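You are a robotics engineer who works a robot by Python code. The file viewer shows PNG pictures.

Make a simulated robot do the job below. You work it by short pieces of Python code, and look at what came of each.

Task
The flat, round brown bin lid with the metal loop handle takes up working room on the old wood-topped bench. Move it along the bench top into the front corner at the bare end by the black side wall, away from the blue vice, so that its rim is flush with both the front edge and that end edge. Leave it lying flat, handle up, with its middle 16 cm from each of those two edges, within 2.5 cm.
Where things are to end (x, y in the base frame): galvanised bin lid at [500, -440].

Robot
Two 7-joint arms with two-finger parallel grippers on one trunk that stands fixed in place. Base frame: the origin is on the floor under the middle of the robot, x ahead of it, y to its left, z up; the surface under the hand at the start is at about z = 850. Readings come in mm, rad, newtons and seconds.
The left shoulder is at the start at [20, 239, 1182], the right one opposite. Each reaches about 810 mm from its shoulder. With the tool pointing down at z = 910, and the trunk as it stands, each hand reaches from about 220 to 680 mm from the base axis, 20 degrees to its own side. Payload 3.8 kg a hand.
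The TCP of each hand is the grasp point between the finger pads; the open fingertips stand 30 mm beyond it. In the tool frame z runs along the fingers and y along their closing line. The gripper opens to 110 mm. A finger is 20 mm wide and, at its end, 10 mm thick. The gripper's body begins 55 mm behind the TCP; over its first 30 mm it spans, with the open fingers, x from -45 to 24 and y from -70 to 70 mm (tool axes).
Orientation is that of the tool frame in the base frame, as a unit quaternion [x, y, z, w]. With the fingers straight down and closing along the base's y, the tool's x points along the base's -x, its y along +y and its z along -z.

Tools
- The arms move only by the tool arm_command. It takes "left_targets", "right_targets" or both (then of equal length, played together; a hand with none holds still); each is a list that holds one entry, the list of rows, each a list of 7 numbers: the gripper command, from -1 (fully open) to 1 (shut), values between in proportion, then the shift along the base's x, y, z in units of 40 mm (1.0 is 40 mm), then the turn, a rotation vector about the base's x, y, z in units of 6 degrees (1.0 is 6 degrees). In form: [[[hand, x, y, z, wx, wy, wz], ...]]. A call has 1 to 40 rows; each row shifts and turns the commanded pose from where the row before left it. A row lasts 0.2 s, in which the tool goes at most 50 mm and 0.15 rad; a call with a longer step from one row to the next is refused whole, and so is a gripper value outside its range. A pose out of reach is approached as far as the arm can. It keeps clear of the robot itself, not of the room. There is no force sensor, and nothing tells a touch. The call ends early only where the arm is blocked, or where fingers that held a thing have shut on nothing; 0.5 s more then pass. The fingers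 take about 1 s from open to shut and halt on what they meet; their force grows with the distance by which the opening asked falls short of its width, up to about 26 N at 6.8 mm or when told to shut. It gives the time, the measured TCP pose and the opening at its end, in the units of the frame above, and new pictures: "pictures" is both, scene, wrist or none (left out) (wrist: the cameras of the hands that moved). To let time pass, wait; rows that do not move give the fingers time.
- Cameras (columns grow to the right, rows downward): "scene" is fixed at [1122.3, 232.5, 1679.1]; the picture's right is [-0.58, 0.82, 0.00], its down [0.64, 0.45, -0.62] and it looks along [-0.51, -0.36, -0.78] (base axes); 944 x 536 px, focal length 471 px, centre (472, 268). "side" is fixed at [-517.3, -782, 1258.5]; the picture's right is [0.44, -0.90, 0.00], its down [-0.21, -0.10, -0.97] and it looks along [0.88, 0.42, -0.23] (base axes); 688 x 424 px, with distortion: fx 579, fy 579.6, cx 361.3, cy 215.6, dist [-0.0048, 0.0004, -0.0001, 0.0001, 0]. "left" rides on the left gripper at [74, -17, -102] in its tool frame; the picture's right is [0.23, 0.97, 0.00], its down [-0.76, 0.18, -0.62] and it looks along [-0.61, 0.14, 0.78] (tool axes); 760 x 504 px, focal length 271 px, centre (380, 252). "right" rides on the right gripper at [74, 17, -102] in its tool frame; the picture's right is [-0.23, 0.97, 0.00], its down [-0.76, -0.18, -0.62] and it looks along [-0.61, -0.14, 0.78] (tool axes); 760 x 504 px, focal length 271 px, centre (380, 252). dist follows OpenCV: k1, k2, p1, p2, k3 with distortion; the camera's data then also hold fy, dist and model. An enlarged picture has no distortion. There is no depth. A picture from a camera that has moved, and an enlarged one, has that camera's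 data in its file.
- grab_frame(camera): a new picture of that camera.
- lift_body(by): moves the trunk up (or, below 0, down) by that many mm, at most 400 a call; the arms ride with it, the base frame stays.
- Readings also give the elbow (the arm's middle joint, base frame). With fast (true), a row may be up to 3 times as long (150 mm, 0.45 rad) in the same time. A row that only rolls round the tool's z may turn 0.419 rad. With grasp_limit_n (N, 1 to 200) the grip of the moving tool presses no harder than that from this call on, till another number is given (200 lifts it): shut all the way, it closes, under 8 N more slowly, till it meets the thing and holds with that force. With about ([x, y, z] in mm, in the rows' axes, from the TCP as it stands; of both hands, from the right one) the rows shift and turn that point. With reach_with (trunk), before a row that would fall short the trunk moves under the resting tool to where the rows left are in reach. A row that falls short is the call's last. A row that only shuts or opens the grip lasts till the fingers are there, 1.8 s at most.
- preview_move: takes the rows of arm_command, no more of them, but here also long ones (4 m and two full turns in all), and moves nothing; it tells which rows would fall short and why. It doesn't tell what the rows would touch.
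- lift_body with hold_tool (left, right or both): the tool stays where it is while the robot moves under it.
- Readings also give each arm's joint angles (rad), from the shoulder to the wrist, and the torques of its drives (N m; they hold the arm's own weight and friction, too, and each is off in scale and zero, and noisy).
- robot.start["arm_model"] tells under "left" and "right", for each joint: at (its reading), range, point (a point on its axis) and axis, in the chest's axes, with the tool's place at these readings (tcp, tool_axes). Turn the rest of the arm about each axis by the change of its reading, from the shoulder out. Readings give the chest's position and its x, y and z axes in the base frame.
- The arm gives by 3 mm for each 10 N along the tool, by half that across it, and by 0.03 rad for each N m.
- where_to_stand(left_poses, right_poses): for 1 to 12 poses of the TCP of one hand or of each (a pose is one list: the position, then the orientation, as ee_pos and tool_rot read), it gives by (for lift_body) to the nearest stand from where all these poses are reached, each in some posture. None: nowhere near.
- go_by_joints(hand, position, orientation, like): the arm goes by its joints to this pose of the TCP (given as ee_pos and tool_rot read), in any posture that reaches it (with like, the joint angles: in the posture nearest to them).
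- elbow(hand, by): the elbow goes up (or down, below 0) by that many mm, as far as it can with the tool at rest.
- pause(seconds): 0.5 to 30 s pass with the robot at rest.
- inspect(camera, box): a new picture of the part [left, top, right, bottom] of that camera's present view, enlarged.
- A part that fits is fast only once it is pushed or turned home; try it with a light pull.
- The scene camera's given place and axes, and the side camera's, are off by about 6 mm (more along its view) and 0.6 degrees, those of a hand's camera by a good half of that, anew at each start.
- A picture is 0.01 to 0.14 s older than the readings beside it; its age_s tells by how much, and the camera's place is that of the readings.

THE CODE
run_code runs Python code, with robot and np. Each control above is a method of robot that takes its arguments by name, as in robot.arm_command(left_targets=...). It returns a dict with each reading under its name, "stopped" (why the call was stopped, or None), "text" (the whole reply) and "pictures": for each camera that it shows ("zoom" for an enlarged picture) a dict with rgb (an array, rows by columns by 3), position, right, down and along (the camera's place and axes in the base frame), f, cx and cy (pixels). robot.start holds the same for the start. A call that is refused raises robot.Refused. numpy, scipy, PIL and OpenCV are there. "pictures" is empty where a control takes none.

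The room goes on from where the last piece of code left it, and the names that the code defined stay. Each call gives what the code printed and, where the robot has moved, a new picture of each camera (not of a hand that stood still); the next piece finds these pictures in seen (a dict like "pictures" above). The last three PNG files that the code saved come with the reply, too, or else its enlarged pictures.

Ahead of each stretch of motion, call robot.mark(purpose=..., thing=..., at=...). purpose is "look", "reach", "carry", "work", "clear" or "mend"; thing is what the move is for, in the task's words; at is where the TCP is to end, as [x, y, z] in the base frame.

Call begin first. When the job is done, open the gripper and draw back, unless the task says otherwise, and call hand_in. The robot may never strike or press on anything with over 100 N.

Request:
begin()

```text
The code runs in /workdir/runs/start0.
time: 0.0
left_ee_pos: [417.5, -56.5, 1197.6]
left_tool_rot: [0.0, 1.0, 0.0, 0.0]
left_width: 110.0
left_joint angles: [1.873, -0.005, -1.311, 1.257, -1.349, 1.901, -1.803]
left_joint torques: [14.28, 2.36, 7.26, -1.36, 0.0, 0.02, 0.09]
left_elbow: [325.0, 209.3, 1285.0]
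right_ee_pos: [426.9, -418.9, 1197.1]
right_tool_rot: [0.0, 1.0, 0.0, 0.0]
right_width: 110.0
right_joint angles: [-0.421, 2.276, 0.489, 1.524, 2.206, -1.564, 0.272]
right_joint torques: [7.74, 12.55, 6.47, -4.77, -0.08, -0.03, -0.1]
right_elbow: [132.7, -475.2, 1372.3]
trunk travel left (down, up): [-279.0, 291.0]
chest position: [0.2, 0.4, 1182.1]
chest axes: [[1.0, 0.0, 0.0], [0.0, 1.0, 0.0], [0.0, 0.0, 1.0]]
at 0 s; pictures: scene, right, left, side
```

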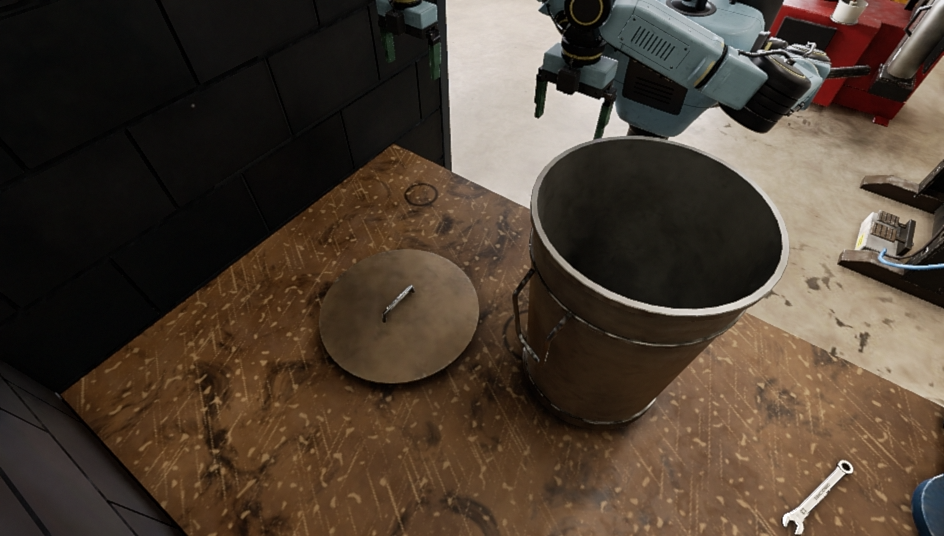

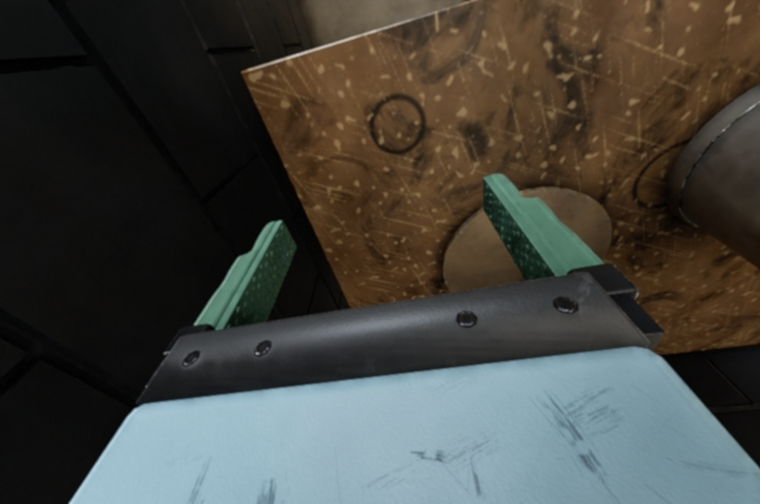

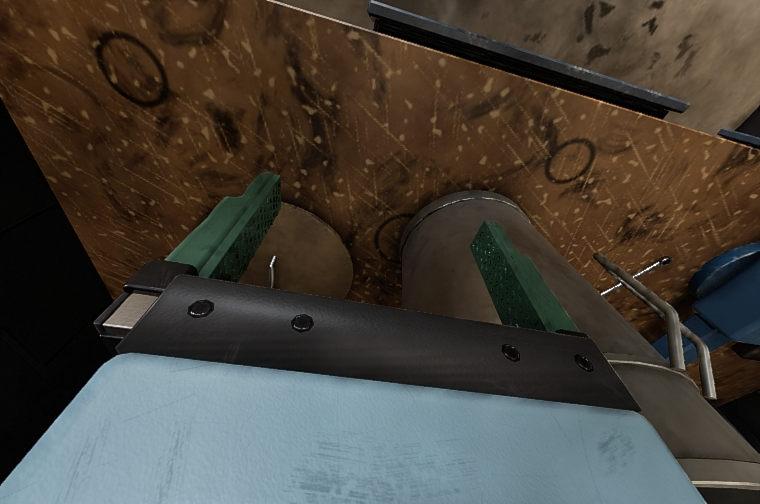

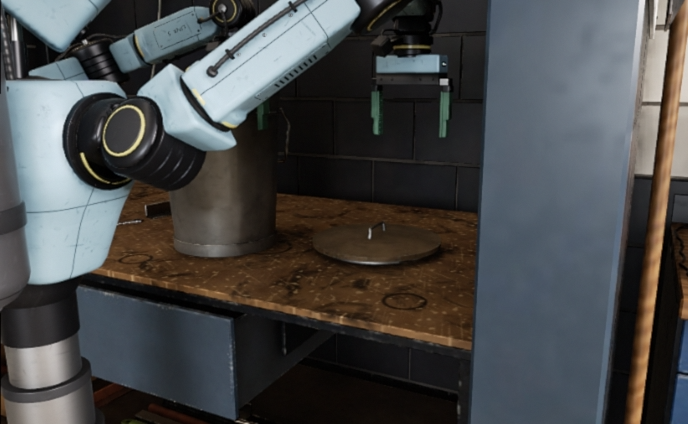

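```python
from PIL import Image
import cv2
S=robot.start
print(S.keys())
for k,v in S['pictures'].items():
    print(k,{a:(b if a!='rgb' else b.shape) for a,b in v.items()})
print(S['arm_model'])
z1=robot.inspect(camera='scene',box=[300,230,500,400])['pictures']['zoom']
z2=robot.inspect(camera='side',box=[300,200,460,290])['pictures']['zoom']
z3=robot.inspect(camera='scene',box=[370,270,430,335])['pictures']['zoom']
for z in (z1,z2,z3): print({a:(b if a!='rgb' else b.shape) for a,b in z.items()})
```

```text
dict_keys(['stopped', 'text', 'time', 'left_ee_pos', 'left_tool_rot', 'left_width', 'left_joint angles', 'left_joint torques', 'left_elbow', 'right_ee_pos', 'right_tool_rot', 'right_width', 'right_joint angles', 'right_joint torques', 'right_elbow', 'trunk travel left (down, up)', 'chest position', 'chest axes', 'pictures', 'arm_model'])
scene {'position': array([1122.3,  232.5, 1679.1]), 'right': array([-0.5786,  0.8156,  0.    ]), 'down': array([ 0.6374,  0.4521, -0.624 ]), 'along': array([-0.5089, -0.361 , -0.7814]), 'f': 471.2, 'cx': 472.0, 'cy': 268.0, 'age_s': 0.029, 'rgb': (536, 944, 3)}
right {'position': array([ 352.1, -400.8, 1299.5]), 'right': array([0.2265, 0.974 , 0.    ]), 'down': array([ 0.7615, -0.177 ,  0.6236]), 'along': array([ 0.6073, -0.1412, -0.7818]), 'f': 271.2, 'cx': 380.0, 'cy': 252.0, 'age_s': 0.033, 'rgb': (504, 760, 3)}
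left {'position': array([ 343.2,  -72.4, 1298.1]), 'right': array([-0.2263,  0.9741,  0.0011]), 'down': array([0.7618, 0.1763, 0.6234]), 'along': array([ 0.607 ,  0.1419, -0.782 ]), 'f': 271.2, 'cx': 380.0, 'cy': 252.0, 'age_s': 0.032, 'rgb': (504, 760, 3)}
side {'position': array([-517.3, -782. , 1258.5]), 'right': array([ 0.4366, -0.8997,  0.    ]), 'down': array([-0.2081, -0.101 , -0.9729]), 'along': array([ 0.8753,  0.4247, -0.2313]), 'f': 579.0, 'cx': 361.3, 'cy': 215.6, 'fy': 579.6, 'dist': array([-0.0048,  0.0004, -0.0001,  0.0001,  0.    ]), 'model': 'radial', 'age_s': 0.046, 'rgb': (424, 688, 3)}
{'left': {'at': [1.87291, -0.00576, -1.31127, 1.25629, -1.34949, 1.90066, -1.80293], 'range': [[-1.15192, 2.96706], [-0.40143, 2.56563], [-2.56563, 2.56563], [0.03491, 2.51327], [-2.86234, 2.86234], [-2.00713, 2.00713], [-3.00197, 3.00197]], 'point': [[20.0, 169.8, 0.0], [20.0, 238.8, 0.0], [112.3, 238.3, 28.8], [325.4, 208.4, 103.1], [373.7, 129.4, 140.1], [417.8, -57.0, 205.5], [417.8, -57.0, 150.5]], 'axis': [[0.0, -1.0, 0.0], [-0.2976, 0.0, 0.9547], [-0.9547, 0.0057, -0.2976], [0.2862, -0.2566, -0.9232], [-0.2177, 0.9208, -0.3235], [0.9732, 0.2301, 0.0], [0.0001, -0.0005, 1.0]], 'slides': [False, False, False, False, False, False, False], 'tcp': [417.7, -56.9, 15.5], 'tool_axes': [[-1.0, 0.0, 0.0001], [0.0, 1.0, 0.0005], [-0.0001, 0.0005, -1.0]]}, 'right': {'at': [-0.41993, 2.27626, 0.48852, 1.5242, 2.2061, -1.56451, 0.27157], 'range': [[-1.15192, 2.96706], [-0.40143, 2.56563], [-2.56563, 2.56563], [0.03491, 2.51327], [-2.86234, 2.86234], [-2.00713, 2.00713], [-3.00197, 3.00197]], 'point': [[20.0, -169.8, 0.0], [20.0, -238.8, 0.0], [45.6, -312.4, 57.3], [133.4, -475.2, 189.9], [231.6, -472.6, 206.9], [426.6, -418.2, 205.6], [426.6, -418.2, 150.6]], 'axis': [[0.0, -1.0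, 0.0], [-0.9131, 0.0, 0.4077], [0.2644, -0.7613, 0.5921], [-0.1545, 0.5726, 0.8052], [0.9632, 0.2686, -0.0061], [0.2686, -0.9633, -0.0004], [0.0001, 0.0005, -1.0]], 'slides': [False, False, False, False, False, False, False], 'tcp': [426.6, -418.1, 15.6], 'tool_axes': [[-1.0, -0.0004, -0.0001], [-0.0004, 1.0, 0.0005], [0.0001, 0.0005, -1.0]]}}
{'position': array([1122.3,  232.5, 1679.1]), 'right': array([-0.5786,  0.8156,  0.    ]), 'down': array([ 0.6374,  0.4521, -0.624 ]), 'along': array([-0.5089, -0.361 , -0.7814]), 'f': 1485.8, 'cx': 699.0, 'cy': 119.8, 'age_s': 0.029, 'rgb': (536, 944, 3)}
{'position': array([-517.3, -782. , 1258.5]), 'right': array([ 0.4366, -0.8997,  0.    ]), 'down': array([-0.2081, -0.101 , -0.9729]), 'along': array([ 0.8753,  0.4247, -0.2313]), 'f': 2488.3, 'cx': 263.6, 'cy': 83.8, 'age_s': 0.046, 'rgb': (420, 688, 3)}
{'position': array([1122.3,  232.5, 1679.1]), 'right': array([-0.5786,  0.8156,  0.    ]), 'down': array([ 0.6374,  0.4521, -0.624 ]), 'along': array([-0.5089, -0.361 , -0.7814]), 'f': 3886.0, 'cx': 1065.7, 'cy': -16.5, 'age_s': 0.029, 'rgb': (536, 944, 3)}
at 0 s; pictures: 002_zoom.png, 003_zoom.png, 004_zoom.png
```

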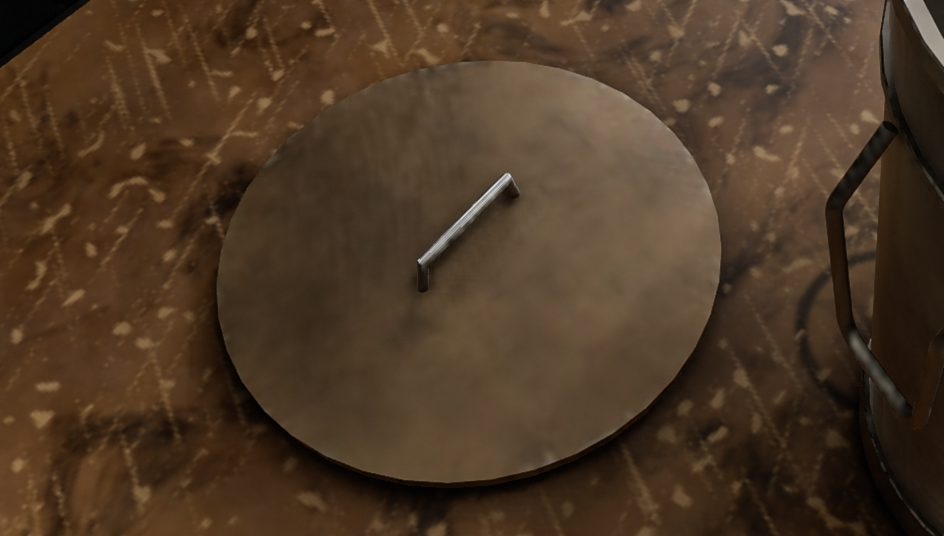

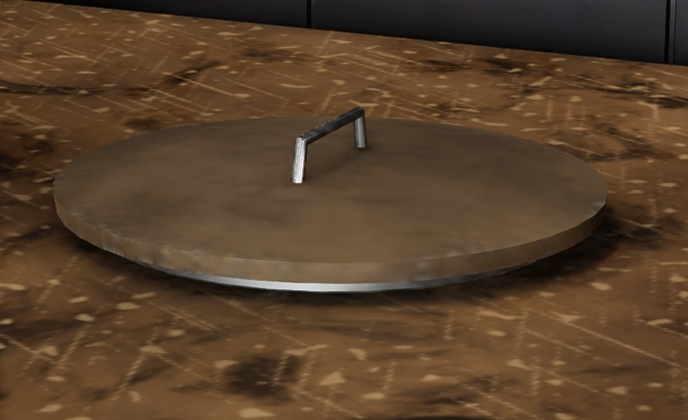

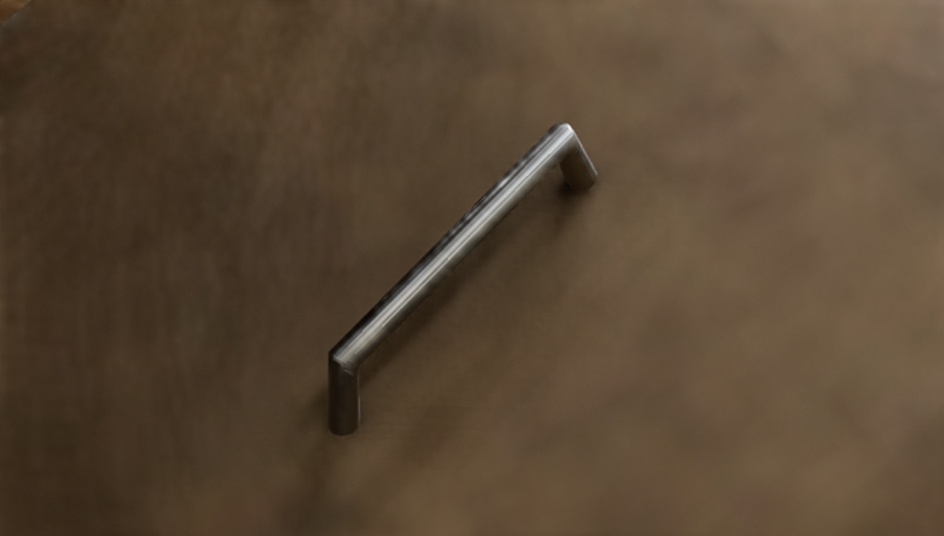

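```python
def ray(c,u,v):
    d=c['along']+c['right']*(u-c['cx'])/c['f']+c['down']*(v-c['cy'])/c.get('fy',c['f'])
    return np.array(c['position'],float),d/np.linalg.norm(d)
def onz(c,u,v,z):
    p,d=ray(c,u,v); return p+d*(z-p[2])/d[2]
def tri(*rs):
    A=np.zeros((3,3));b=np.zeros(3)
    for p,d in rs:
        M=np.eye(3)-np.outer(d,d);A+=M;b+=M@p
    x=np.linalg.solve(A,b)
    return x.round(1),[round(np.linalg.norm(np.cross(x-p,d)),1) for p,d in rs]
def proj(c,X):
    r=np.array(X)-c['position'];z=r@c['along']
    return np.array([c['cx']+c['f']*(r@c['right'])/z,c['cy']+c.get('fy',c['f'])*(r@c['down'])/z])
np.set_printoptions(suppress=True,precision=1)
print('near top',tri(ray(z3,563,132),ray(z2,301,141)))
print('far top',tri(ray(z3,342,360),ray(z2,359,111)))
print('near foot',tri(ray(z3,583,182),ray(z2,298,182)))
print('far foot',tri(ray(z3,344,426),ray(z2,362,147)))
P=S['pictures']
for z in (850,):
    print('corner scene',onz(P['scene'],394,144,z),'right',onz(P['right'],243,70,z), tri(ray(P['scene'],394,144),ray(P['right'],243,70)))
    print('front edge',onz(P['scene'],528,208,z),onz(P['scene'],943,406,z),onz(P['right'],472,0,z),onz(P['left'],272,0,z),onz(P['left'],759,148,z))
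    print('side edge',onz(P['scene'],62,394,z),onz(P['right'],349,305,z))
rim=[(218,285),(232,215),(280,148),(350,97),(480,61),(600,83),(680,141),(720,245),(700,330),(640,410),(540,467),(440,482),(340,462),(260,404)]
def fitc(pts):
    pts=np.array(pts)[:,:2];A=np.c_[2*pts,np.ones(len(pts))];s=np.linalg.lstsq(A,(pts**2).sum(1),rcond=None)[0]
    r=np.sqrt(s[2]+s[0]**2+s[1]**2);return s[:2],r,np.linalg.norm(pts-s[:2],axis=1)-r
for z in (860,870,880):
    print(z,fitc([onz(z1,u,v,z) for u,v in rim]))
    print(z,fitc([onz(z2,u,v,z) for u,v in [(53,190),(607,192),(330,263),(200,254),(460,255),(100,226),(560,227),(250,119),(450,123),(120,144),(540,147)]]))
z4=robot.inspect(camera='left',box=[220,190,380,310])['pictures']['zoom']
z5=robot.inspect(camera='scene',box=[330,110,550,240])['pictures']['zoom']
z6=robot.inspect(camera='right',box=[180,0,480,200])['pictures']['zoom']
```

```text
near top (array([ 725.4, -202.7,  899.1]), [np.float64(0.0), np.float64(0.0)])
far top (array([ 807.5, -202.6,  898.3]), [np.float64(0.0), np.float64(0.0)])
near foot (array([ 722.7, -201.9,  875.4]), [np.float64(0.3), np.float64(0.3)])
far foot (array([ 812.1, -202.6,  874.8]), [np.float64(0.2), np.float64(0.2)])
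corner scene [ 342.  -593.6  850. ] right [ 345.3 -593.5  850. ] (array([ 345. , -591.5,  853. ]), [np.float64(0.7), np.float64(0.7)])
front edge [ 344.1 -147.4  850. ] [347.9 737.  850. ] [ 344.4 -284.   850. ] [ 339.7 -207.3  850. ] [342.6 558.6 850. ]
side edge [1266.6 -597.9  850. ] [ 849.5 -596.4  850. ]
860 (array([ 765.2, -205.4]), np.float64(164.07307018341538), array([-0.6,  1.1, -0.1, -0.7,  0.4, -0.3,  0.4,  0.4, -1. , -0.2,  0.5,
        0.3,  0.2, -0.5]))
860 (array([ 781.1, -195.3]), np.float64(160.1189145673365), array([ 3.4,  3.5, -0.2,  1.2, -0. , -1.1, -3.1, -0.4,  3.8, -3.7, -3.6]))
870 (array([ 769.6, -200.1]), np.float64(162.0699805706261), array([-0.6,  1.1, -0.1, -0.6,  0.4, -0.3,  0.4,  0.4, -1. , -0.2,  0.5,
        0.3,  0.2, -0.5]))
870 (array([ 748.5, -210. ]), np.float64(156.100874051215), array([ 3.3,  3.4, -0.2,  1.2, -0. , -1. , -3. , -0.4,  3.7, -3.6, -3.5]))
880 (array([ 773.9, -194.7]), np.float64(160.0668909578411), array([-0.6,  1.1, -0.1, -0.6,  0.4, -0.3,  0.4,  0.4, -1. , -0.2,  0.5,
        0.3,  0.2, -0.5]))
880 (array([ 715.9, -224.7]), np.float64(152.08283353509677), array([ 3.2,  3.3, -0.2,  1.1, -0. , -1. , -3. , -0.4,  3.6, -3.5, -3.4]))
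at 0 s; pictures: 005_zoom.png, 006_zoom.png, 007_zoom.png
```

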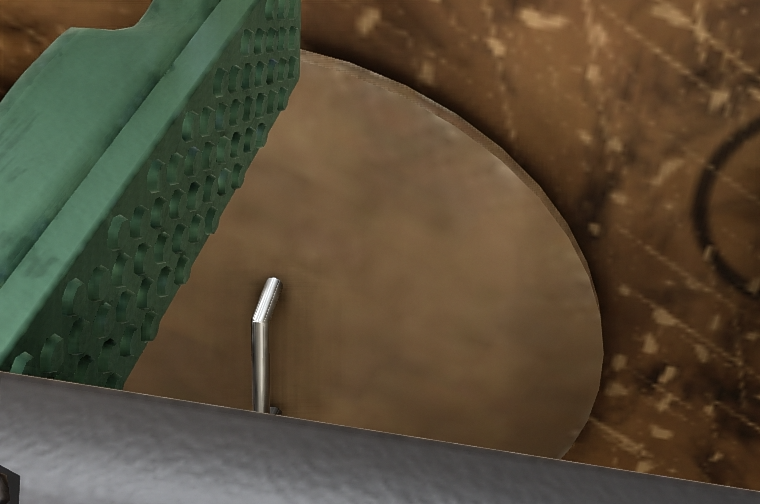

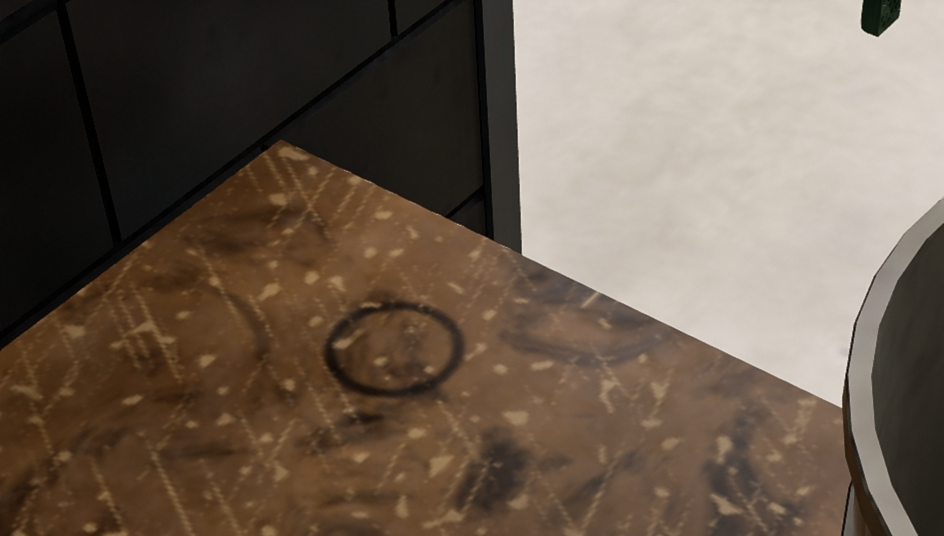

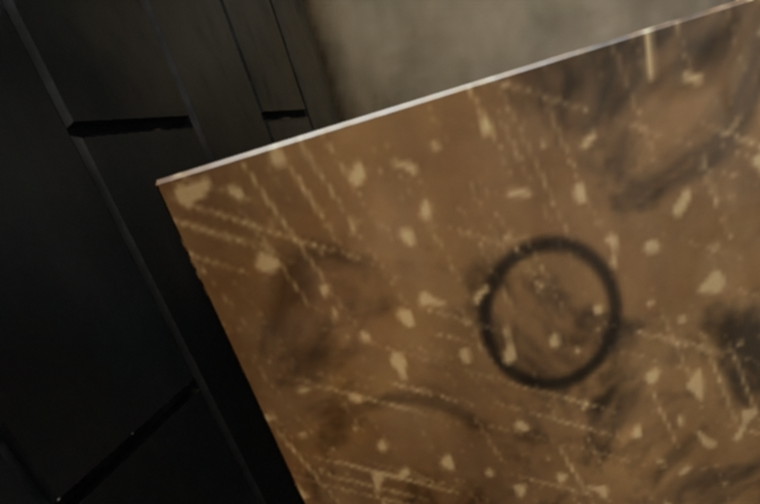

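```python
from scipy.spatial.transform import Rotation as R
print('wall',tri(ray(z5,262,147),ray(z6,70,128)),tri(ray(z5,118,245),ray(z6,195,385)))
print('corner',tri(ray(z5,282,139),ray(z6,157,184)))
print('ring',tri(ray(z5,394,348),ray(z6,550,312)))
print('near top w/left',tri(ray(z3,563,132),ray(z2,301,141),ray(z4,260,321)), tri(ray(z3,583,182),ray(z2,298,182),ray(z4,274,283)))
def ony(c,u,v,y):
    p,d=ray(c,u,v); return p+d*(y-p[1])/d[1]
for y in (-620,-650,-680):
    print(y,ony(z5,514,0,y),ony(z5,521,250,y),ony(z5,483,0,y),ony(P['side'],488,10,y),ony(P['side'],472,400,y))
binrim=[(531,205),(545,166),(600,139),(650,137),(720,158),(770,200),(789,248),(770,290),(700,315),(640,310),(580,281),(545,245)]
for z in (1150,1180,1210,1240): print(z,fitc([onz(P['scene'],u,v,z) for u,v in binrim])[:2])
print(fitc([onz(P['scene'],u,v,850) for u,v in [(524,372),(540,402),(570,421),(605,427),(640,416),(656,400)]])[:2])
R0=R.from_quat([0,1,0,0])
def ori(th): return R.from_rotvec([0,-np.radians(th),0])*R0
p0=np.array(S['right_ee_pos'])
for th in (35,40,45,50,55):
    for x in (735,750,760):
        g=np.array([x,-202.5,906])
        w=robot.where_to_stand(right_poses=[list(g)+list(ori(th).as_quat()),list(g+[-267,-237,0])+list(ori(th).as_quat())])
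        r=robot.preview_move(right_targets=[[[0,*((g-p0)/40),0,-th/6,0],[0,-267/40,-237/40,0,0,0,0]]])
        print(th,x,w['text'],'|',r['text'])
```

```text
wall (array([ 310.2, -652.1,  800.3]), [np.float64(2.0), np.float64(2.0)]) (array([ 459.7, -649. ,  812.2]), [np.float64(2.5), np.float64(2.5)])
corner (array([ 346.7, -592.4,  855.4]), [np.float64(2.7), np.float64(2.7)])
ring (array([ 461. , -398.1,  850.1]), [np.float64(0.7), np.float64(0.7)])
near top w/left (array([ 729.5, -199.9,  901.4]), [np.float64(2.6), np.float64(3.6), np.float64(3.7)]) (array([ 726.3, -199.8,  877.7]), [np.float64(2.3), np.float64(3.3), np.float64(3.5)])
-620 [  44.4 -620.   792.7] [  49. -620.  542.] [  83.2 -620.   813.2] [ 124.6 -620.  1328.4] [ 138.3 -620.   861.2]
-650 [   6.4 -650.   761.5] [  11.2 -650.   502. ] [  46.7 -650.   782.7] [   5.7 -650.  1315.5] [  16.9 -650.   934.8]
-680 [ -31.5 -680.   730.3] [ -26.5 -680.   462. ] [  10.1 -680.   752.2] [-113.1 -680.  1302.5] [-104.5 -680.  1008.4]
1150 (array([515. , 158.2]), np.float64(196.833548031379))
1180 (array([549.4, 162.4]), np.float64(185.6730746975255))
1210 (array([583.9, 166.6]), np.float64(174.51260136367247))
1240 (array([618.3, 170.9]), np.float64(163.35212802982085))
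(array([633.4, 168.8]), np.float64(135.74102008511107))
35 735 by: None | right hand would fall short: row 1, 2 (row 1: joint 1, 2 at its end (1 is at the shoulder); short by 176.0 mm and 0.209 rad; another posture of the arm reaches the last pose; with reach_with the robot looks for a place from which the rows are in reach)
35 750 by: None | right hand would fall short: row 1, 2 (row 1: joint 1, 2 at its end (1 is at the shoulder); short by 191.0 mm and 0.227 rad; another posture of the arm reaches the last pose; with reach_with the robot looks for a place from which the rows are in reach)
35 760 by: None | right hand would fall short: row 1, 2 (row 1: joint 1, 2 at its end (1 is at the shoulder); short by 200.0 mm and 0.227 rad; another posture of the arm reaches the last pose; with reach_with the robot looks for a place from which the rows are in reach)
40 735 by: None | right hand would fall short: row 1, 2 (row 1: joint 1, 2 at its end (1 is at the shoulder); short by 167.0 mm and 0.244 rad; another posture of the arm reaches the last pose; with reach_with the robot looks for a place from which the rows are in reach)
40 750 by: None | right hand would fall short: row 1, 2 (row 1: joint 1, 2 at its end (1 is at the shoulder); short by 182.0 mm and 0.262 rad; another posture of the arm reaches the last pose; with reach_with the robot looks for a place from which the rows are in reach)
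40 760 by: None | right hand would fall short: row 1, 2 (row 1: joint 1, 2 at its end (1 is at the shoulder); short by 191.0 mm and 0.262 rad; another posture of the arm reaches the last pose; with reach_with the robot looks for a place from which the rows are in reach)
45 735 by: -100.0 | right hand would fall short: row 1, 2 (row 1: joint 1, 2 at its end (1 is at the shoulder); short by 159.0 mm and 0.262 rad; another posture of the arm reaches the last pose; with reach_with the robot looks for a place from which the rows are in reach)
45 750 by: None | right hand would fall short: row 1, 2 (row 1: joint 1, 2 at its end (1 is at the shoulder); short by 172.0 mm and 0.279 rad; another posture of the arm reaches the last pose; with reach_with the robot looks for a place from which the rows are in reach)
45 760 by: None | right hand would fall short: row 1, 2 (row 1: joint 1, 2 at its end (1 is at the shoulder); short by 183.0 mm and 0.297 rad; another posture of the arm reaches the last pose; with reach_with the robot looks for a place from which the rows are in reach)
50 735 by: -100.0 | right hand would fall short: row 1, 2 (row 1: joint 1, 2 at its end (1 is at the shoulder); short by 152.0 mm and 0.279 rad; another posture of the arm reaches the last pose; with reach_with the robot looks for a place from which the rows are in reach)
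50 750 by: -100.0 | right hand would fall short: row 1, 2 (row 1: joint 1, 2 at its end (1 is at the shoulder); short by 165.0 mm and 0.297 rad; another posture of the arm reaches the last pose; with reach_with the robot looks for a place from which the rows are in reach)
50 760 by: None | right hand would fall short: row 1, 2 (row 1: joint 1, 2 at its end (1 is at the shoulder); short by 174.0 mm and 0.297 rad; another posture of the arm reaches the last pose; with reach_with the robot looks for a place from which the rows are in reach)
55 735 by: -100.0 | right hand would fall short: row 1, 2 (row 1: joint 1, 2 at its end (1 is at the shoulder); short by 146.0 mm and 0.279 rad; another posture of the arm reaches the last pose; with reach_with the robot looks for a place from which the rows are in reach)
55 750 by: -100.0 | right hand would fall short: row 1, 2 (row 1: joint 1, 2 at its end (1 is at the shoulder); short by 159.0 mm and 0.297 rad; another posture of the arm reaches the last pose; with reach_with the robot looks for a place from which the rows are in reach)
55 760 by: -100.0 | right hand would fall short: row 1, 2 (row 1: joint 1, 2 at its end (1 is at the shoulder); short by 168.0 mm and 0.314 rad; another posture of the arm reaches the last pose; with reach_with the robot looks for a place from which the rows are in reach)
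at 0 s; pictures: scene, side
```

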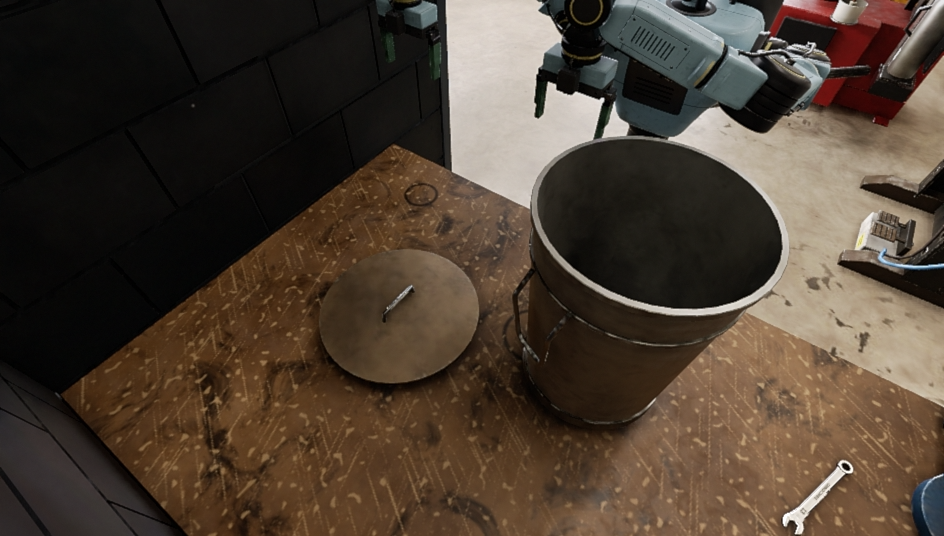

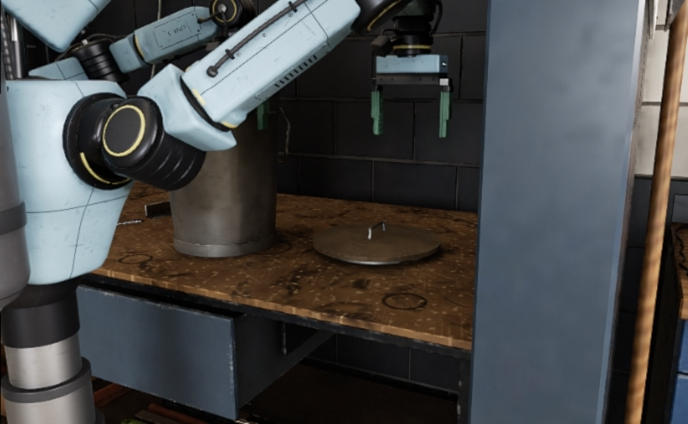

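```python
from scipy.optimize import least_squares
np.set_printoptions(suppress=True,precision=2,linewidth=170)
AM=S['arm_model']
def fk(q,side='right',cz=1182.1):
    m=AM[side];Rm=np.eye(3);t=np.zeros(3);pts=[];axs=[]
    for i in range(7):
        p=np.array(m['point'][i]);a=np.array(m['axis'][i]);a=a/np.linalg.norm(a)
        pts.append(Rm@p+t);axs.append(Rm@a)
        Ri=R.from_rotvec(a*(q[i]-m['at'][i])).as_matrix()
        t=t+Rm@(p-Ri@p);Rm=Rm@Ri
    o=np.array([0.2,0.4,cz])
    return Rm@np.array(m['tcp'])+t+o,Rm@np.array(m['tool_axes']).T,np.array(pts)+o,np.array(axs)
q0=np.array(S['right_joint angles']);rng=np.array(AM['right']['range'])
print(fk(q0)[0],fk(q0)[2])
def ik(p,Rt,qi,cz=1182.1,w=0.01):
    def f(q):
        t,Rm,_,_=fk(q,cz=cz)
        return np.r_[t-p,200*R.from_matrix(Rm@Rt.as_matrix().T).as_rotvec(),w*(q-qi)]
    s=least_squares(f,np.clip(qi,rng[:,0]+.02,rng[:,1]-.02),bounds=(rng[:,0]+.01,rng[:,1]-.01))
    return s.x,np.linalg.norm(s.fun[:6])
rs=np.random.default_rng(0)
g=np.array([750,-202.5,906]);th=50
pre=g-ori(th).apply([0,0,1])*90
print(pre)
out=[]
for i in range(60):
    q,e=ik(pre,ori(th),rs.uniform(rng[:,0],rng[:,1]),cz=1082)
    if e<0.5: out.append(q)
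for q in sorted(out,key=lambda q:(q[5]>0,q[2])): print(q,fk(q,cz=1082)[2][3])
ql=np.array(S['left_joint angles'])
for p in fk(ql,'left')[2]: print(p,proj(P['side'],p),proj(P['scene'],p))
for p in fk(q0)[2]: print(p,proj(P['side'],p),proj(P['scene'],p))
za=robot.inspect(camera='side',box=[40,0,480,220])['pictures']['zoom']
zb=robot.inspect(camera='scene',box=[510,0,880,170])['pictures']['zoom']
```

```text
[ 426.97 -417.67 1197.38] [[  20.2  -169.4  1182.1 ]
 [  20.2  -238.4  1182.1 ]
 [  45.85 -312.02 1239.36]
 [ 133.78 -474.85 1371.83]
 [ 231.99 -472.25 1388.78]
 [ 426.98 -417.85 1387.38]
 [ 426.98 -417.83 1332.38]]
[ 681.06 -202.5   963.85]
[ 2.11  0.32 -2.56  1.38  1.27 -0.48  1.41] [ 298.97 -325.27 1221.8 ]
[ 1.95  0.48 -2.21  1.38  1.13 -0.69  1.26] [ 302.16 -366.14 1176.77]
[ 1.94  0.49 -2.19  1.38  1.12 -0.7   1.25] [ 302.3  -367.86 1173.98]
[ 1.92  0.5  -2.15  1.38  1.1  -0.73  1.24] [ 302.57 -371.11 1168.34]
[ 1.85  0.54 -2.02  1.38  1.05 -0.8   1.18] [ 303.35 -380.2  1149.21]
[ 1.64  0.59 -1.66  1.38  0.91 -0.96  1.04] [ 304.59 -392.26 1097.83]
[ 1.59  0.59 -1.59  1.38  0.89 -1.    1.01] [ 304.71 -392.76 1087.5 ]
[ 1.57  0.59 -1.56  1.38  0.87 -1.01  0.99] [ 304.75 -392.78 1082.49]
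[ 1.38  0.56 -1.25  1.38  0.74 -1.13  0.86] [ 304.66 -386.46 1037.68]
[ 1.3   0.53 -1.11  1.38  0.67 -1.19  0.79] [ 304.32 -379.45 1017.35]
[ 1.2   0.48 -0.93  1.38  0.58 -1.25  0.7 ] [ 303.6  -366.19  991.69]
[ 1.07  0.36 -0.65  1.38  0.42 -1.34  0.53] [ 301.72 -335.11  954.74]
[ 0.98  0.2  -0.39  1.38  0.23 -1.4   0.34] [ 298.98 -292.48  926.56]
[ 0.92 -0.04 -0.06  1.38 -0.04 -1.43  0.07] [ 294.32 -223.73  910.39]
[ 0.92 -0.12  0.04  1.38 -0.13 -1.42 -0.02] [ 292.69 -200.47  911.37]
[ 0.92 -0.12  0.05  1.38 -0.13 -1.42 -0.02] [ 292.67 -200.2   911.4 ]
[ 0.93 -0.23  0.18  1.38 -0.24 -1.4  -0.13] [ 290.63 -171.53  917.08]
[ 2.02  0.43 -2.35  1.38 -1.96  0.61 -1.82] [ 301.06 -352.48 1195.6 ]
[ 1.97  0.47 -2.24  1.38 -2.    0.68 -1.87] [ 301.99 -364.1  1179.96]
[ 1.93  0.49 -2.17  1.38 -2.03  0.71 -1.9 ] [ 302.43 -369.48 1171.24]
[ 1.93  0.5  -2.17  1.38 -2.03  0.72 -1.9 ] [ 302.48 -370.1  1170.17]
[ 1.83  0.54 -1.99  1.38 -2.1   0.81 -1.97] [ 303.51 -382.   1144.59]
[ 1.79  0.56 -1.92  1.38 -2.13  0.85 -2.  ] [ 303.83 -385.45 1134.25]
[ 1.32  0.54 -1.15  1.38 -2.45  1.17 -2.33] [ 304.43 -381.71 1023.03]
[ 1.09  0.38 -0.69  1.38 -2.7   1.33 -2.59] [ 302.04 -340.35  959.64]
[ 0.99 -0.39  0.42  1.38  2.73  1.34  2.83] [ 287.35 -126.69  937.23]
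[ 0.99 -0.39  0.42  1.38  2.73  1.34  2.83] [ 287.35 -126.69  937.23]
[  20.2  170.2 1182.1] [-42.21 128.78] [756.58  64.08]
[  20.2  239.2 1182.1] [-68.37 127.16] [792.08  74.24]
[ 112.5   238.77 1210.91] [-12.81 106.26] [788.5   80.77]
[ 325.61  209.05 1285.24] [98.24 63.96] [760.49  89.98]
[ 373.9   130.06 1322.28] [144.56  44.82] [708.37  64.63]
[ 417.98  -56.33 1387.74] [232.22   7.6 ] [589.37  -3.45]
[ 417.97  -56.33 1332.74] [233.7   37.93] [582.49  34.51]
[  20.2 -169.4 1182.1] [116.42 138.61] [605.44  20.82]
[  20.2 -238.4 1182.1] [156.44 141.09] [578.77  13.19]
[  45.85 -312.02 1239.36] [214.28  94.16] [549.4  -16.93]
[ 133.78 -474.85 1371.83] [368.1  -22.37] [469.66 -89.77]
[ 231.99 -472.25 1388.78] [398.35 -24.7 ] [441.91 -87.51]
[ 426.98 -417.85 1387.38] [412.82  -2.91] [398.07 -52.37]
[ 426.98 -417.83 1332.38] [412.12  32.14] [401.78 -17.53]
at 0 s; pictures: 039_zoom.png, 040_zoom.png
```

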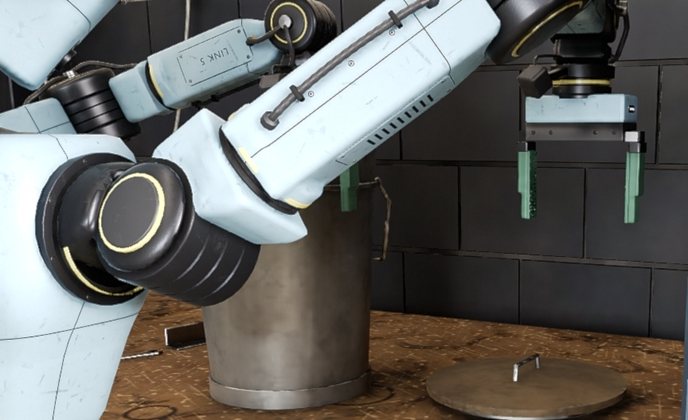

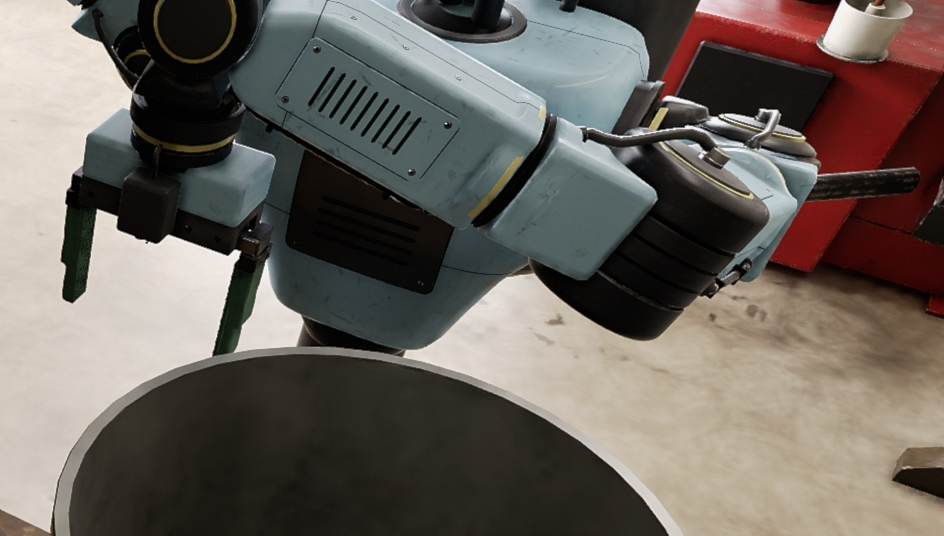

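```python
def body_miny(q):
    t,Rm,pts,ax=fk(q)
    c=[pts[3][1]-(48*np.sqrt(1-ax[3][1]**2)+65*abs(ax[3][1]))]
    for s in np.linspace(-50,202,8):
        c.append((pts[4]+ax[4]*s)[1]-48*np.sqrt(1-ax[4][1]**2))
    c.append(pts[5][1]-60)
    for x in (-45,85):
        for y in (-75,75):
            for z in (-120,30): c.append((t+Rm@[x,y,z])[1])
    return min(c)
def evalpath(qa,qb,show=False):
    ss=np.linspace(0,1,21);T=np.array([fk(qa+(qb-qa)*s)[0] for s in ss]);my=[body_miny(qa+(qb-qa)*s) for s in ss]
    if show:
        for s,t,m in list(zip(ss,T,my))[::2]:
            f=fk(qa+(qb-qa)*s);print(round(s,2),t,round(m),'elbow',f[2][3],'z',f[1][:,2],'y',f[1][:,1])
    return np.linalg.norm(np.diff(T,axis=0),axis=1).sum(),min(my)
th=50
g=np.array([745,-202,906.]);pre=g-ori(th).apply([0,0,1])*80
res=[]
for via in ([480,-340,1040],[480,-300,1030],[500,-280,1020],[520,-260,1010],[540,-240,1000],[500,-240,1000],[470,-360,1070],[470,-320,1060],[560,-230,990]):
    for qi in ([0.3,0.9,-0.5,2.1,1.0,-1.5,0.8],[0.8,0.9,-1.0,2.1,1.0,-1.5,0.8],[0,0.7,-0.2,2.1,1.0,-1.5,0.5]):
        q,e=ik(np.array(via,float),ori(th),np.array(qi),w=0.3)
        L,m=evalpath(q0,q)
        print(via,q,round(e,1),'len',round(L+np.linalg.norm(pre-via)),'miny',round(m),'elbow',fk(q)[2][3])
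print(np.linalg.norm(pre-p0),pre)
def rows_from(poses,grip,start):
    rows=[];pp,rr=start
    for i,(p,r) in enumerate(poses):
        gi=grip[i] if hasattr(grip,'__len__') else grip
        rows.append([float(gi),*((np.array(p)-pp)/40).tolist(),*(np.degrees((r*rr.inv()).as_rotvec())/6).tolist()]);pp,rr=np.array(p),r
    return rows
for via in ([450,-425,1110],[430,-410,1070],[420,-380,1040],[440,-420,1020]):
    rows=rows_from([(via,ori(th)),(pre,ori(th)),(g,ori(th))],-1,(p0,R0))
    print(via,robot.preview_move(right_targets=[rows])['text'])
```

```text
[480, -340, 1040] [ 0.47  1.05 -0.31  2.21  0.71 -1.35  0.72] 0.0 len 692 miny -620 elbow [ 121.09 -513.56 1044.58]
[480, -340, 1040] [ 0.81  1.28 -0.78  2.21  0.76 -1.16  0.94] 0.0 len 721 miny -640 elbow [ 117.   -540.78 1118.85]
[480, -340, 1040] [ 0.39  0.82 -0.11  2.21  0.64 -1.5   0.52] 0.0 len 700 miny -622 elbow [ 130.69 -472.75  988.  ]
[480, -300, 1030] [ 0.53  0.94 -0.42  2.25  0.6  -1.44  0.78] 0.0 len 740 miny -623 elbow [ 144.37 -492.28 1024.2 ]
[480, -300, 1030] [ 0.81  1.14 -0.8   2.25  0.66 -1.28  0.99] 0.0 len 755 miny -639 elbow [ 144.73 -523.21 1091.67]
[480, -300, 1030] [ 0.43  0.73 -0.22  2.25  0.52 -1.57  0.57] 0.0 len 746 miny -623 elbow [ 147.85 -449.26  972.23]
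[500, -280, 1020] [ 0.59  0.85 -0.5   2.18  0.53 -1.45  0.77] 0.0 len 771 miny -635 elbow [ 165.81 -472.4  1012.27]
[500, -280, 1020] [ 0.83  1.04 -0.83  2.18  0.6  -1.32  0.98] 0.0 len 782 miny -648 elbow [ 169.13 -504.52 1073.44]
[500, -280, 1020] [ 0.48  0.66 -0.29  2.18  0.45 -1.56  0.57] 0.0 len 777 miny -629 elbow [ 165.5  -429.32  964.75]
[520, -260, 1010] [ 0.64  0.77 -0.56  2.11  0.47 -1.45  0.76] 0.0 len 802 miny -647 elbow [ 184.92 -452.37 1003.53]
[520, -260, 1010] [ 0.86  0.94 -0.87  2.11  0.55 -1.33  0.97] 0.0 len 809 miny -657 elbow [ 190.92 -484.98 1060.23]
[520, -260, 1010] [ 0.53  0.59 -0.36  2.11  0.38 -1.54  0.56] 0.0 len 807 miny -641 elbow [ 181.32 -409.38  959.36]
[540, -240, 1000] [ 0.69  0.7  -0.62  2.03  0.42 -1.44  0.76] 0.0 len 832 miny -658 elbow [ 202.2  -432.21  997.39]
[540, -240, 1000] [ 0.89  0.85 -0.91  2.03  0.51 -1.33  0.97] 0.0 len 837 miny -666 elbow [ 210.58 -464.83 1050.62]
[540, -240, 1000] [ 0.57  0.52 -0.41  2.03  0.32 -1.51  0.56] 0.0 len 837 miny -653 elbow [ 195.74 -389.56  955.96]
[500, -240, 1000] [ 0.6   0.75 -0.59  2.18  0.41 -1.49  0.82] 0.0 len 831 miny -643 elbow [ 180.73 -446.47  993.05]
[500, -240, 1000] [ 0.83  0.92 -0.89  2.18  0.49 -1.39  1.03] 0.0 len 836 miny -652 elbow [ 190.9  -480.03 1050.65]
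[500, -240, 1000] [ 0.48  0.56 -0.39  2.18  0.32 -1.58  0.6 ] 0.0 len 837 miny -637 elbow [ 172.81 -401.32  947.64]
[470, -360, 1070] [ 0.46  1.13 -0.22  2.23  0.83 -1.36  0.69] 0.0 len 659 miny -617 elbow [ 110.63 -526.65 1065.74]
[470, -360, 1070] [ 0.87  1.37 -0.77  2.23  0.88 -1.14  0.89] 0.0 len 696 miny -632 elbow [  98.69 -550.1  1143.54]
[470, -360, 1070] [ 0.41  0.89 -0.04  2.23  0.75 -1.54  0.52] 0.0 len 672 miny -621 elbow [ 127.55 -489.12 1007.68]
[470, -320, 1060] [ 0.55  1.02 -0.34  2.27  0.72 -1.46  0.76] 0.0 len 705 miny -618 elbow [ 136.27 -507.65 1044.86]
[470, -320, 1060] [ 0.85  1.24 -0.76  2.27  0.78 -1.27  0.96] 0.0 len 724 miny -630 elbow [ 128.61 -536.16 1115.84]
[470, -320, 1060] [ 0.46  0.8  -0.15  2.27  0.64 -1.61  0.57] 0.0 len 715 miny -621 elbow [ 147.09 -467.38  991.65]
[560, -230, 990] [ 0.71  0.65 -0.66  1.94  0.39 -1.4   0.75] 0.0 len 851 miny -668 elbow [ 213.65 -418.07  994.75]
[560, -230, 990] [ 0.91  0.79 -0.94  1.94  0.48 -1.31  0.95] 0.0 len 855 miny -675 elbow [ 223.34 -450.24 1045.49]
[560, -230, 990] [ 0.59  0.48 -0.44  1.94  0.29 -1.47  0.55] 0.0 len 855 miny -664 elbow [ 205.79 -376.21  955.45]
412.8502831708563 [ 683.72 -202.    957.42]
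[450, -425, 1110] right hand would fall short: row 2, 3 (row 2: joint 1, 2 at its end (1 is at the shoulder); short by 76.0 mm and 0.0 rad; another posture of the arm reaches the last pose; with reach_with the robot looks for a place from which the rows are in reach)
[430, -410, 1070] every row is in reach
[420, -380, 1040] every row is in reach
[440, -420, 1020] every row is in reach
at 0 s; pictures: scene, side
```

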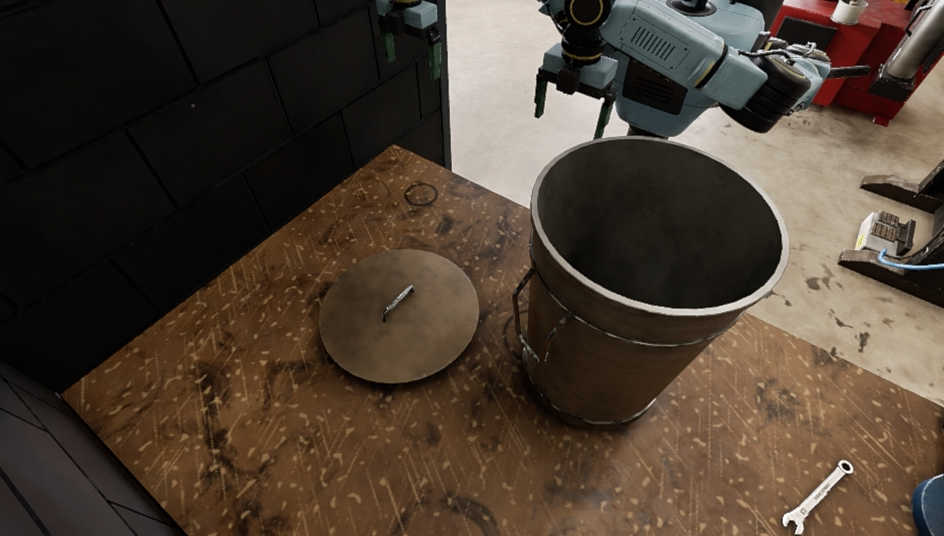

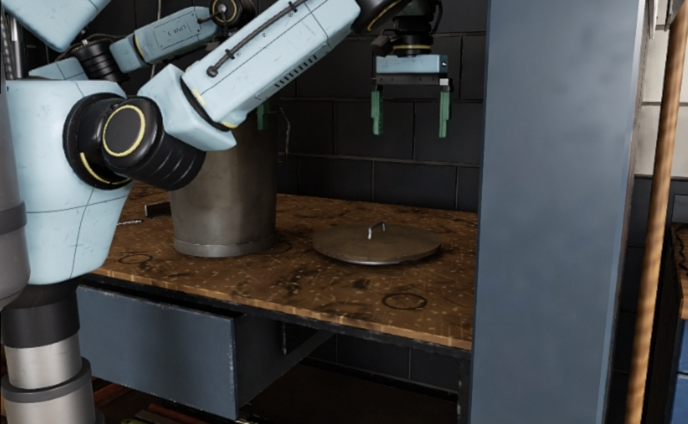

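```python
from scipy.interpolate import CubicSpline
def bez(Pc,t):
    Pc=[np.array(p,float) for p in Pc]
    while len(Pc)>1: Pc=[a*(1-t)+b*t for a,b in zip(Pc[:-1],Pc[1:])]
    return Pc[0]
def mkpath(c1,c2,n=22,nt=9):
    ss=np.linspace(0,1,n+1)[1:]
    tt=0.5*ss+0.5*(3*ss**2-2*ss**3)
    w=np.ones(nt);w[0]=.6;w[-1]=.5;w[-2]=.85
    ang=np.r_[np.cumsum(w)/w.sum()*th,[th]*(n-nt)]
    return [(bez([p0,c1,c2,pre],t),ori(a)) for t,a in zip(tt,ang)]
end=g+[-267,-237,0]
for c1,c2 in (([420,-415,1050],[400,-330,1010]),([415,-415,1040],[400,-260,1000]),([410,-420,1040],[380,-300,1000]),([425,-415,1040],[430,-280,1000]),([400,-420,1050],[370,-330,1000])):
    path=mkpath(c1,c2)
    rows=rows_from(path+[(g,ori(th)),(end,ori(th)),(end+[-50,20,120],ori(th))],-1,(p0,R0))
    a=np.array(rows[:-3]);print(c1,c2,np.linalg.norm(a[:,1:4],axis=1).max()*40,np.abs(a[:,5]).max()*6,min(p[0] for p,_ in path),path[8][0],robot.preview_move(right_targets=[rows])['text'])
```

```text
[420, -415, 1050] [400, -330, 1010] 31.315738348570555 6.289308176100633 423.7509323637566 [ 431.38 -380.12 1067.47] every row is in reach
[415, -415, 1040] [400, -260, 1000] 29.430843809668957 6.289308176100633 421.8517015589273 [ 429.2  -360.83 1060.36] right hand would fall short: row 19, 20, 21, 22, 23, 24 (row 19: joint 1, 2 at its end (1 is at the shoulder); short by 15.0 mm and 0.0 rad; another posture of the arm reaches the last pose; with reach_with the robot looks for a place from which the rows are in reach)
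[410, -420, 1040] [380, -300, 1000] 31.6873856016675 6.289308176100633 417.2254081689729 [ 421.5  -374.04 1060.36] every row is in reach
[425, -415, 1040] [430, -280, 1000] 28.030181865531276 6.289308176100633 426.68703938498993 [ 441.82 -366.34 1060.36] right hand would fall short: row 19, 20, 21, 22, 23, 24 (row 19: joint 1, 2 at its end (1 is at the shoulder); short by 17.0 mm and 0.0 rad; another posture of the arm reaches the last pose; with reach_with the robot looks for a place from which the rows are in reach)
[400, -420, 1050] [370, -330, 1000] 33.36344714523479 6.289308176100633 411.19411712113435 [ 414.39 -382.3  1064.72] every row is in reach
at 0 s; pictures: scene, side
```

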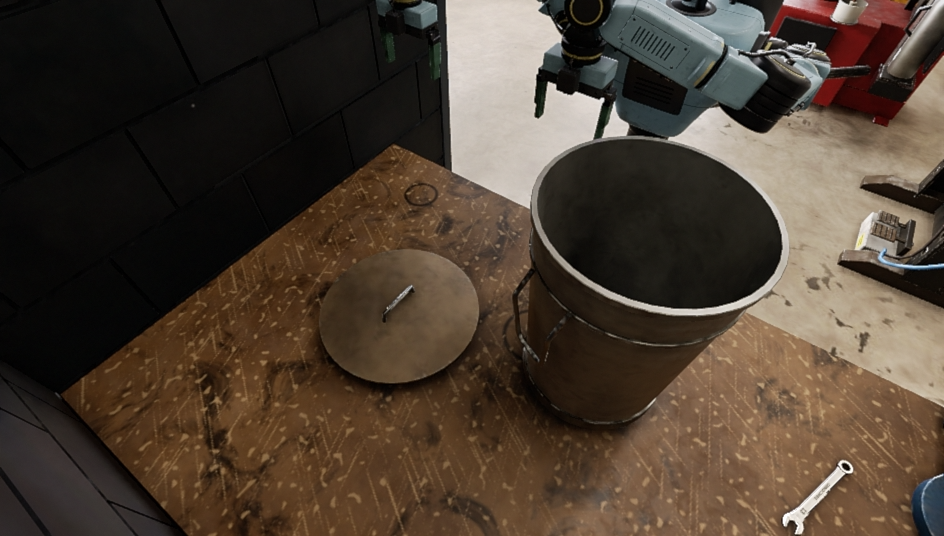

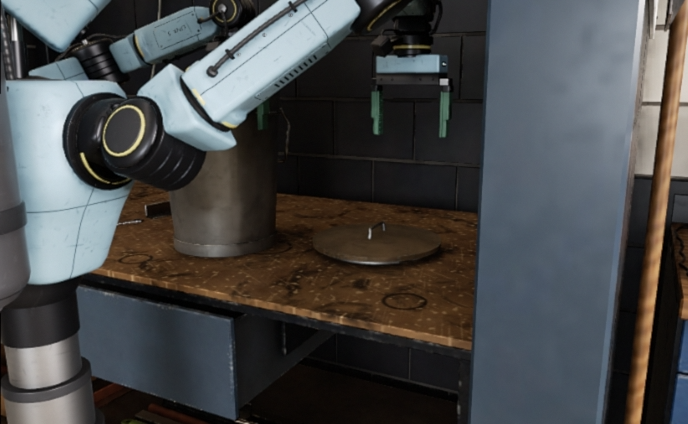

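```python
c1,c2=np.array([418,-420,1030.]),np.array([390,-365,995.])
ok=True
for d in ([0,0,0],[15,15,15],[-15,-15,-15],[15,15,-15],[15,-15,15]):
    path=mkpath(c1+d,c2+d)
    t=robot.preview_move(right_targets=[rows_from(path+[(g,ori(th)),(end,ori(th))],-1,(p0,R0))])['text'];print(d,t);ok&=('every row' in t)
if ok:
    path=mkpath(c1,c2)
    grip=[-1]*10+[0.0]*12
    rows=rows_from(path,grip,(p0,R0))
    robot.mark(purpose='reach',thing='bin lid (loop handle)',at=g.tolist())
    r=robot.arm_command(right_targets=[rows],pictures='both')
    print(r['text'])
```

```text
[0, 0, 0] every row is in reach
[15, 15, 15] right hand would fall short: row 20, 21, 22, 23, 24 (row 20: joint 1, 2 at its end (1 is at the shoulder); short by 31.0 mm and 0.0 rad; another posture of the arm reaches the last pose; with reach_with the robot looks for a place from which the rows are in reach)
[-15, -15, -15] every row is in reach
[15, 15, -15] right hand would fall short: row 19, 20, 21, 22, 23, 24 (row 19: joint 1, 2 at its end (1 is at the shoulder); short by 6.0 mm and 0.0 rad; another posture of the arm reaches the last pose; with reach_with the robot looks for a place from which the rows are in reach)
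[15, -15, 15] every row is in reach
at 0 s; pictures: scene, side
```

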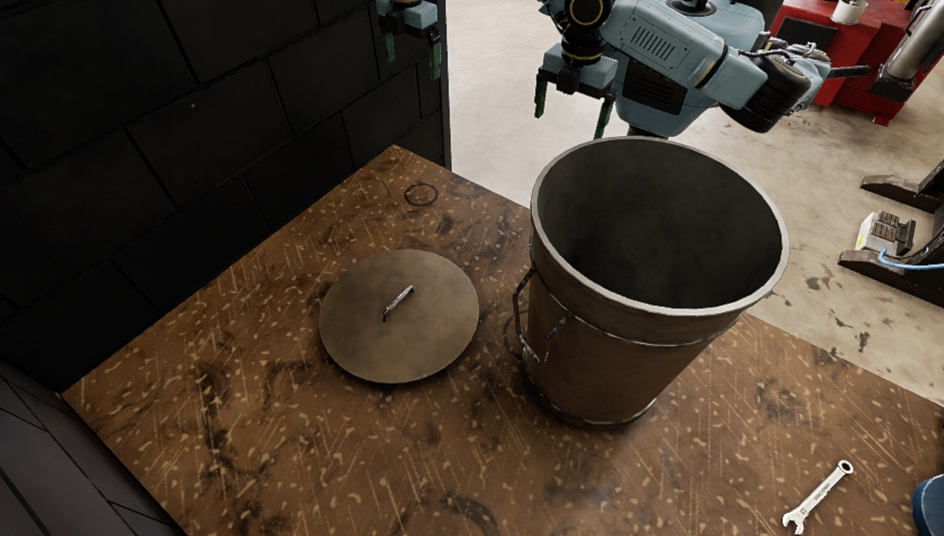

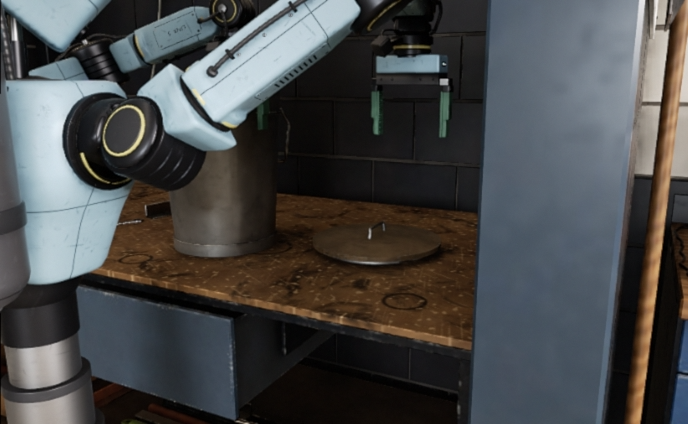

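```python
import itertools,time
def test(c1,c2,n=22,nt=9):
    path=mkpath(c1,c2,n,nt)
    return 'every row' in robot.preview_move(right_targets=[rows_from(path+[(g,ori(th)),(end,ori(th))],-1,(p0,R0))])['text']
t0=time.time()
for c1,c2,nt in (([405,-420,1040],[370,-350,1000],9),([390,-420,1050],[360,-340,1000],9),([418,-420,1050],[390,-350,1000],8),([400,-420,1060],[380,-340,1000],8)):
    c1=np.array(c1,float);c2=np.array(c2,float)
    print(c1,c2,nt,[int(test(c1+d,c2+d,22,nt)) for d in ([0,0,0],[12,12,12],[-12,-12,-12],[12,12,-12],[12,-12,12],[-12,12,12],[12,-12,-12])],round(time.time()-t0))
```

```text
[ 405. -420. 1040.] [ 370. -350. 1000.] 9 [1, 1, 1, 1, 1, 1, 1] 2
[ 390. -420. 1050.] [ 360. -340. 1000.] 9 [1, 1, 1, 1, 1, 1, 1] 4
[ 418. -420. 1050.] [ 390. -350. 1000.] 8 [1, 1, 1, 1, 1, 1, 1] 6
[ 400. -420. 1060.] [ 380. -340. 1000.] 8 [1, 1, 1, 1, 1, 1, 1] 7
at 0 s; pictures: scene, side
```

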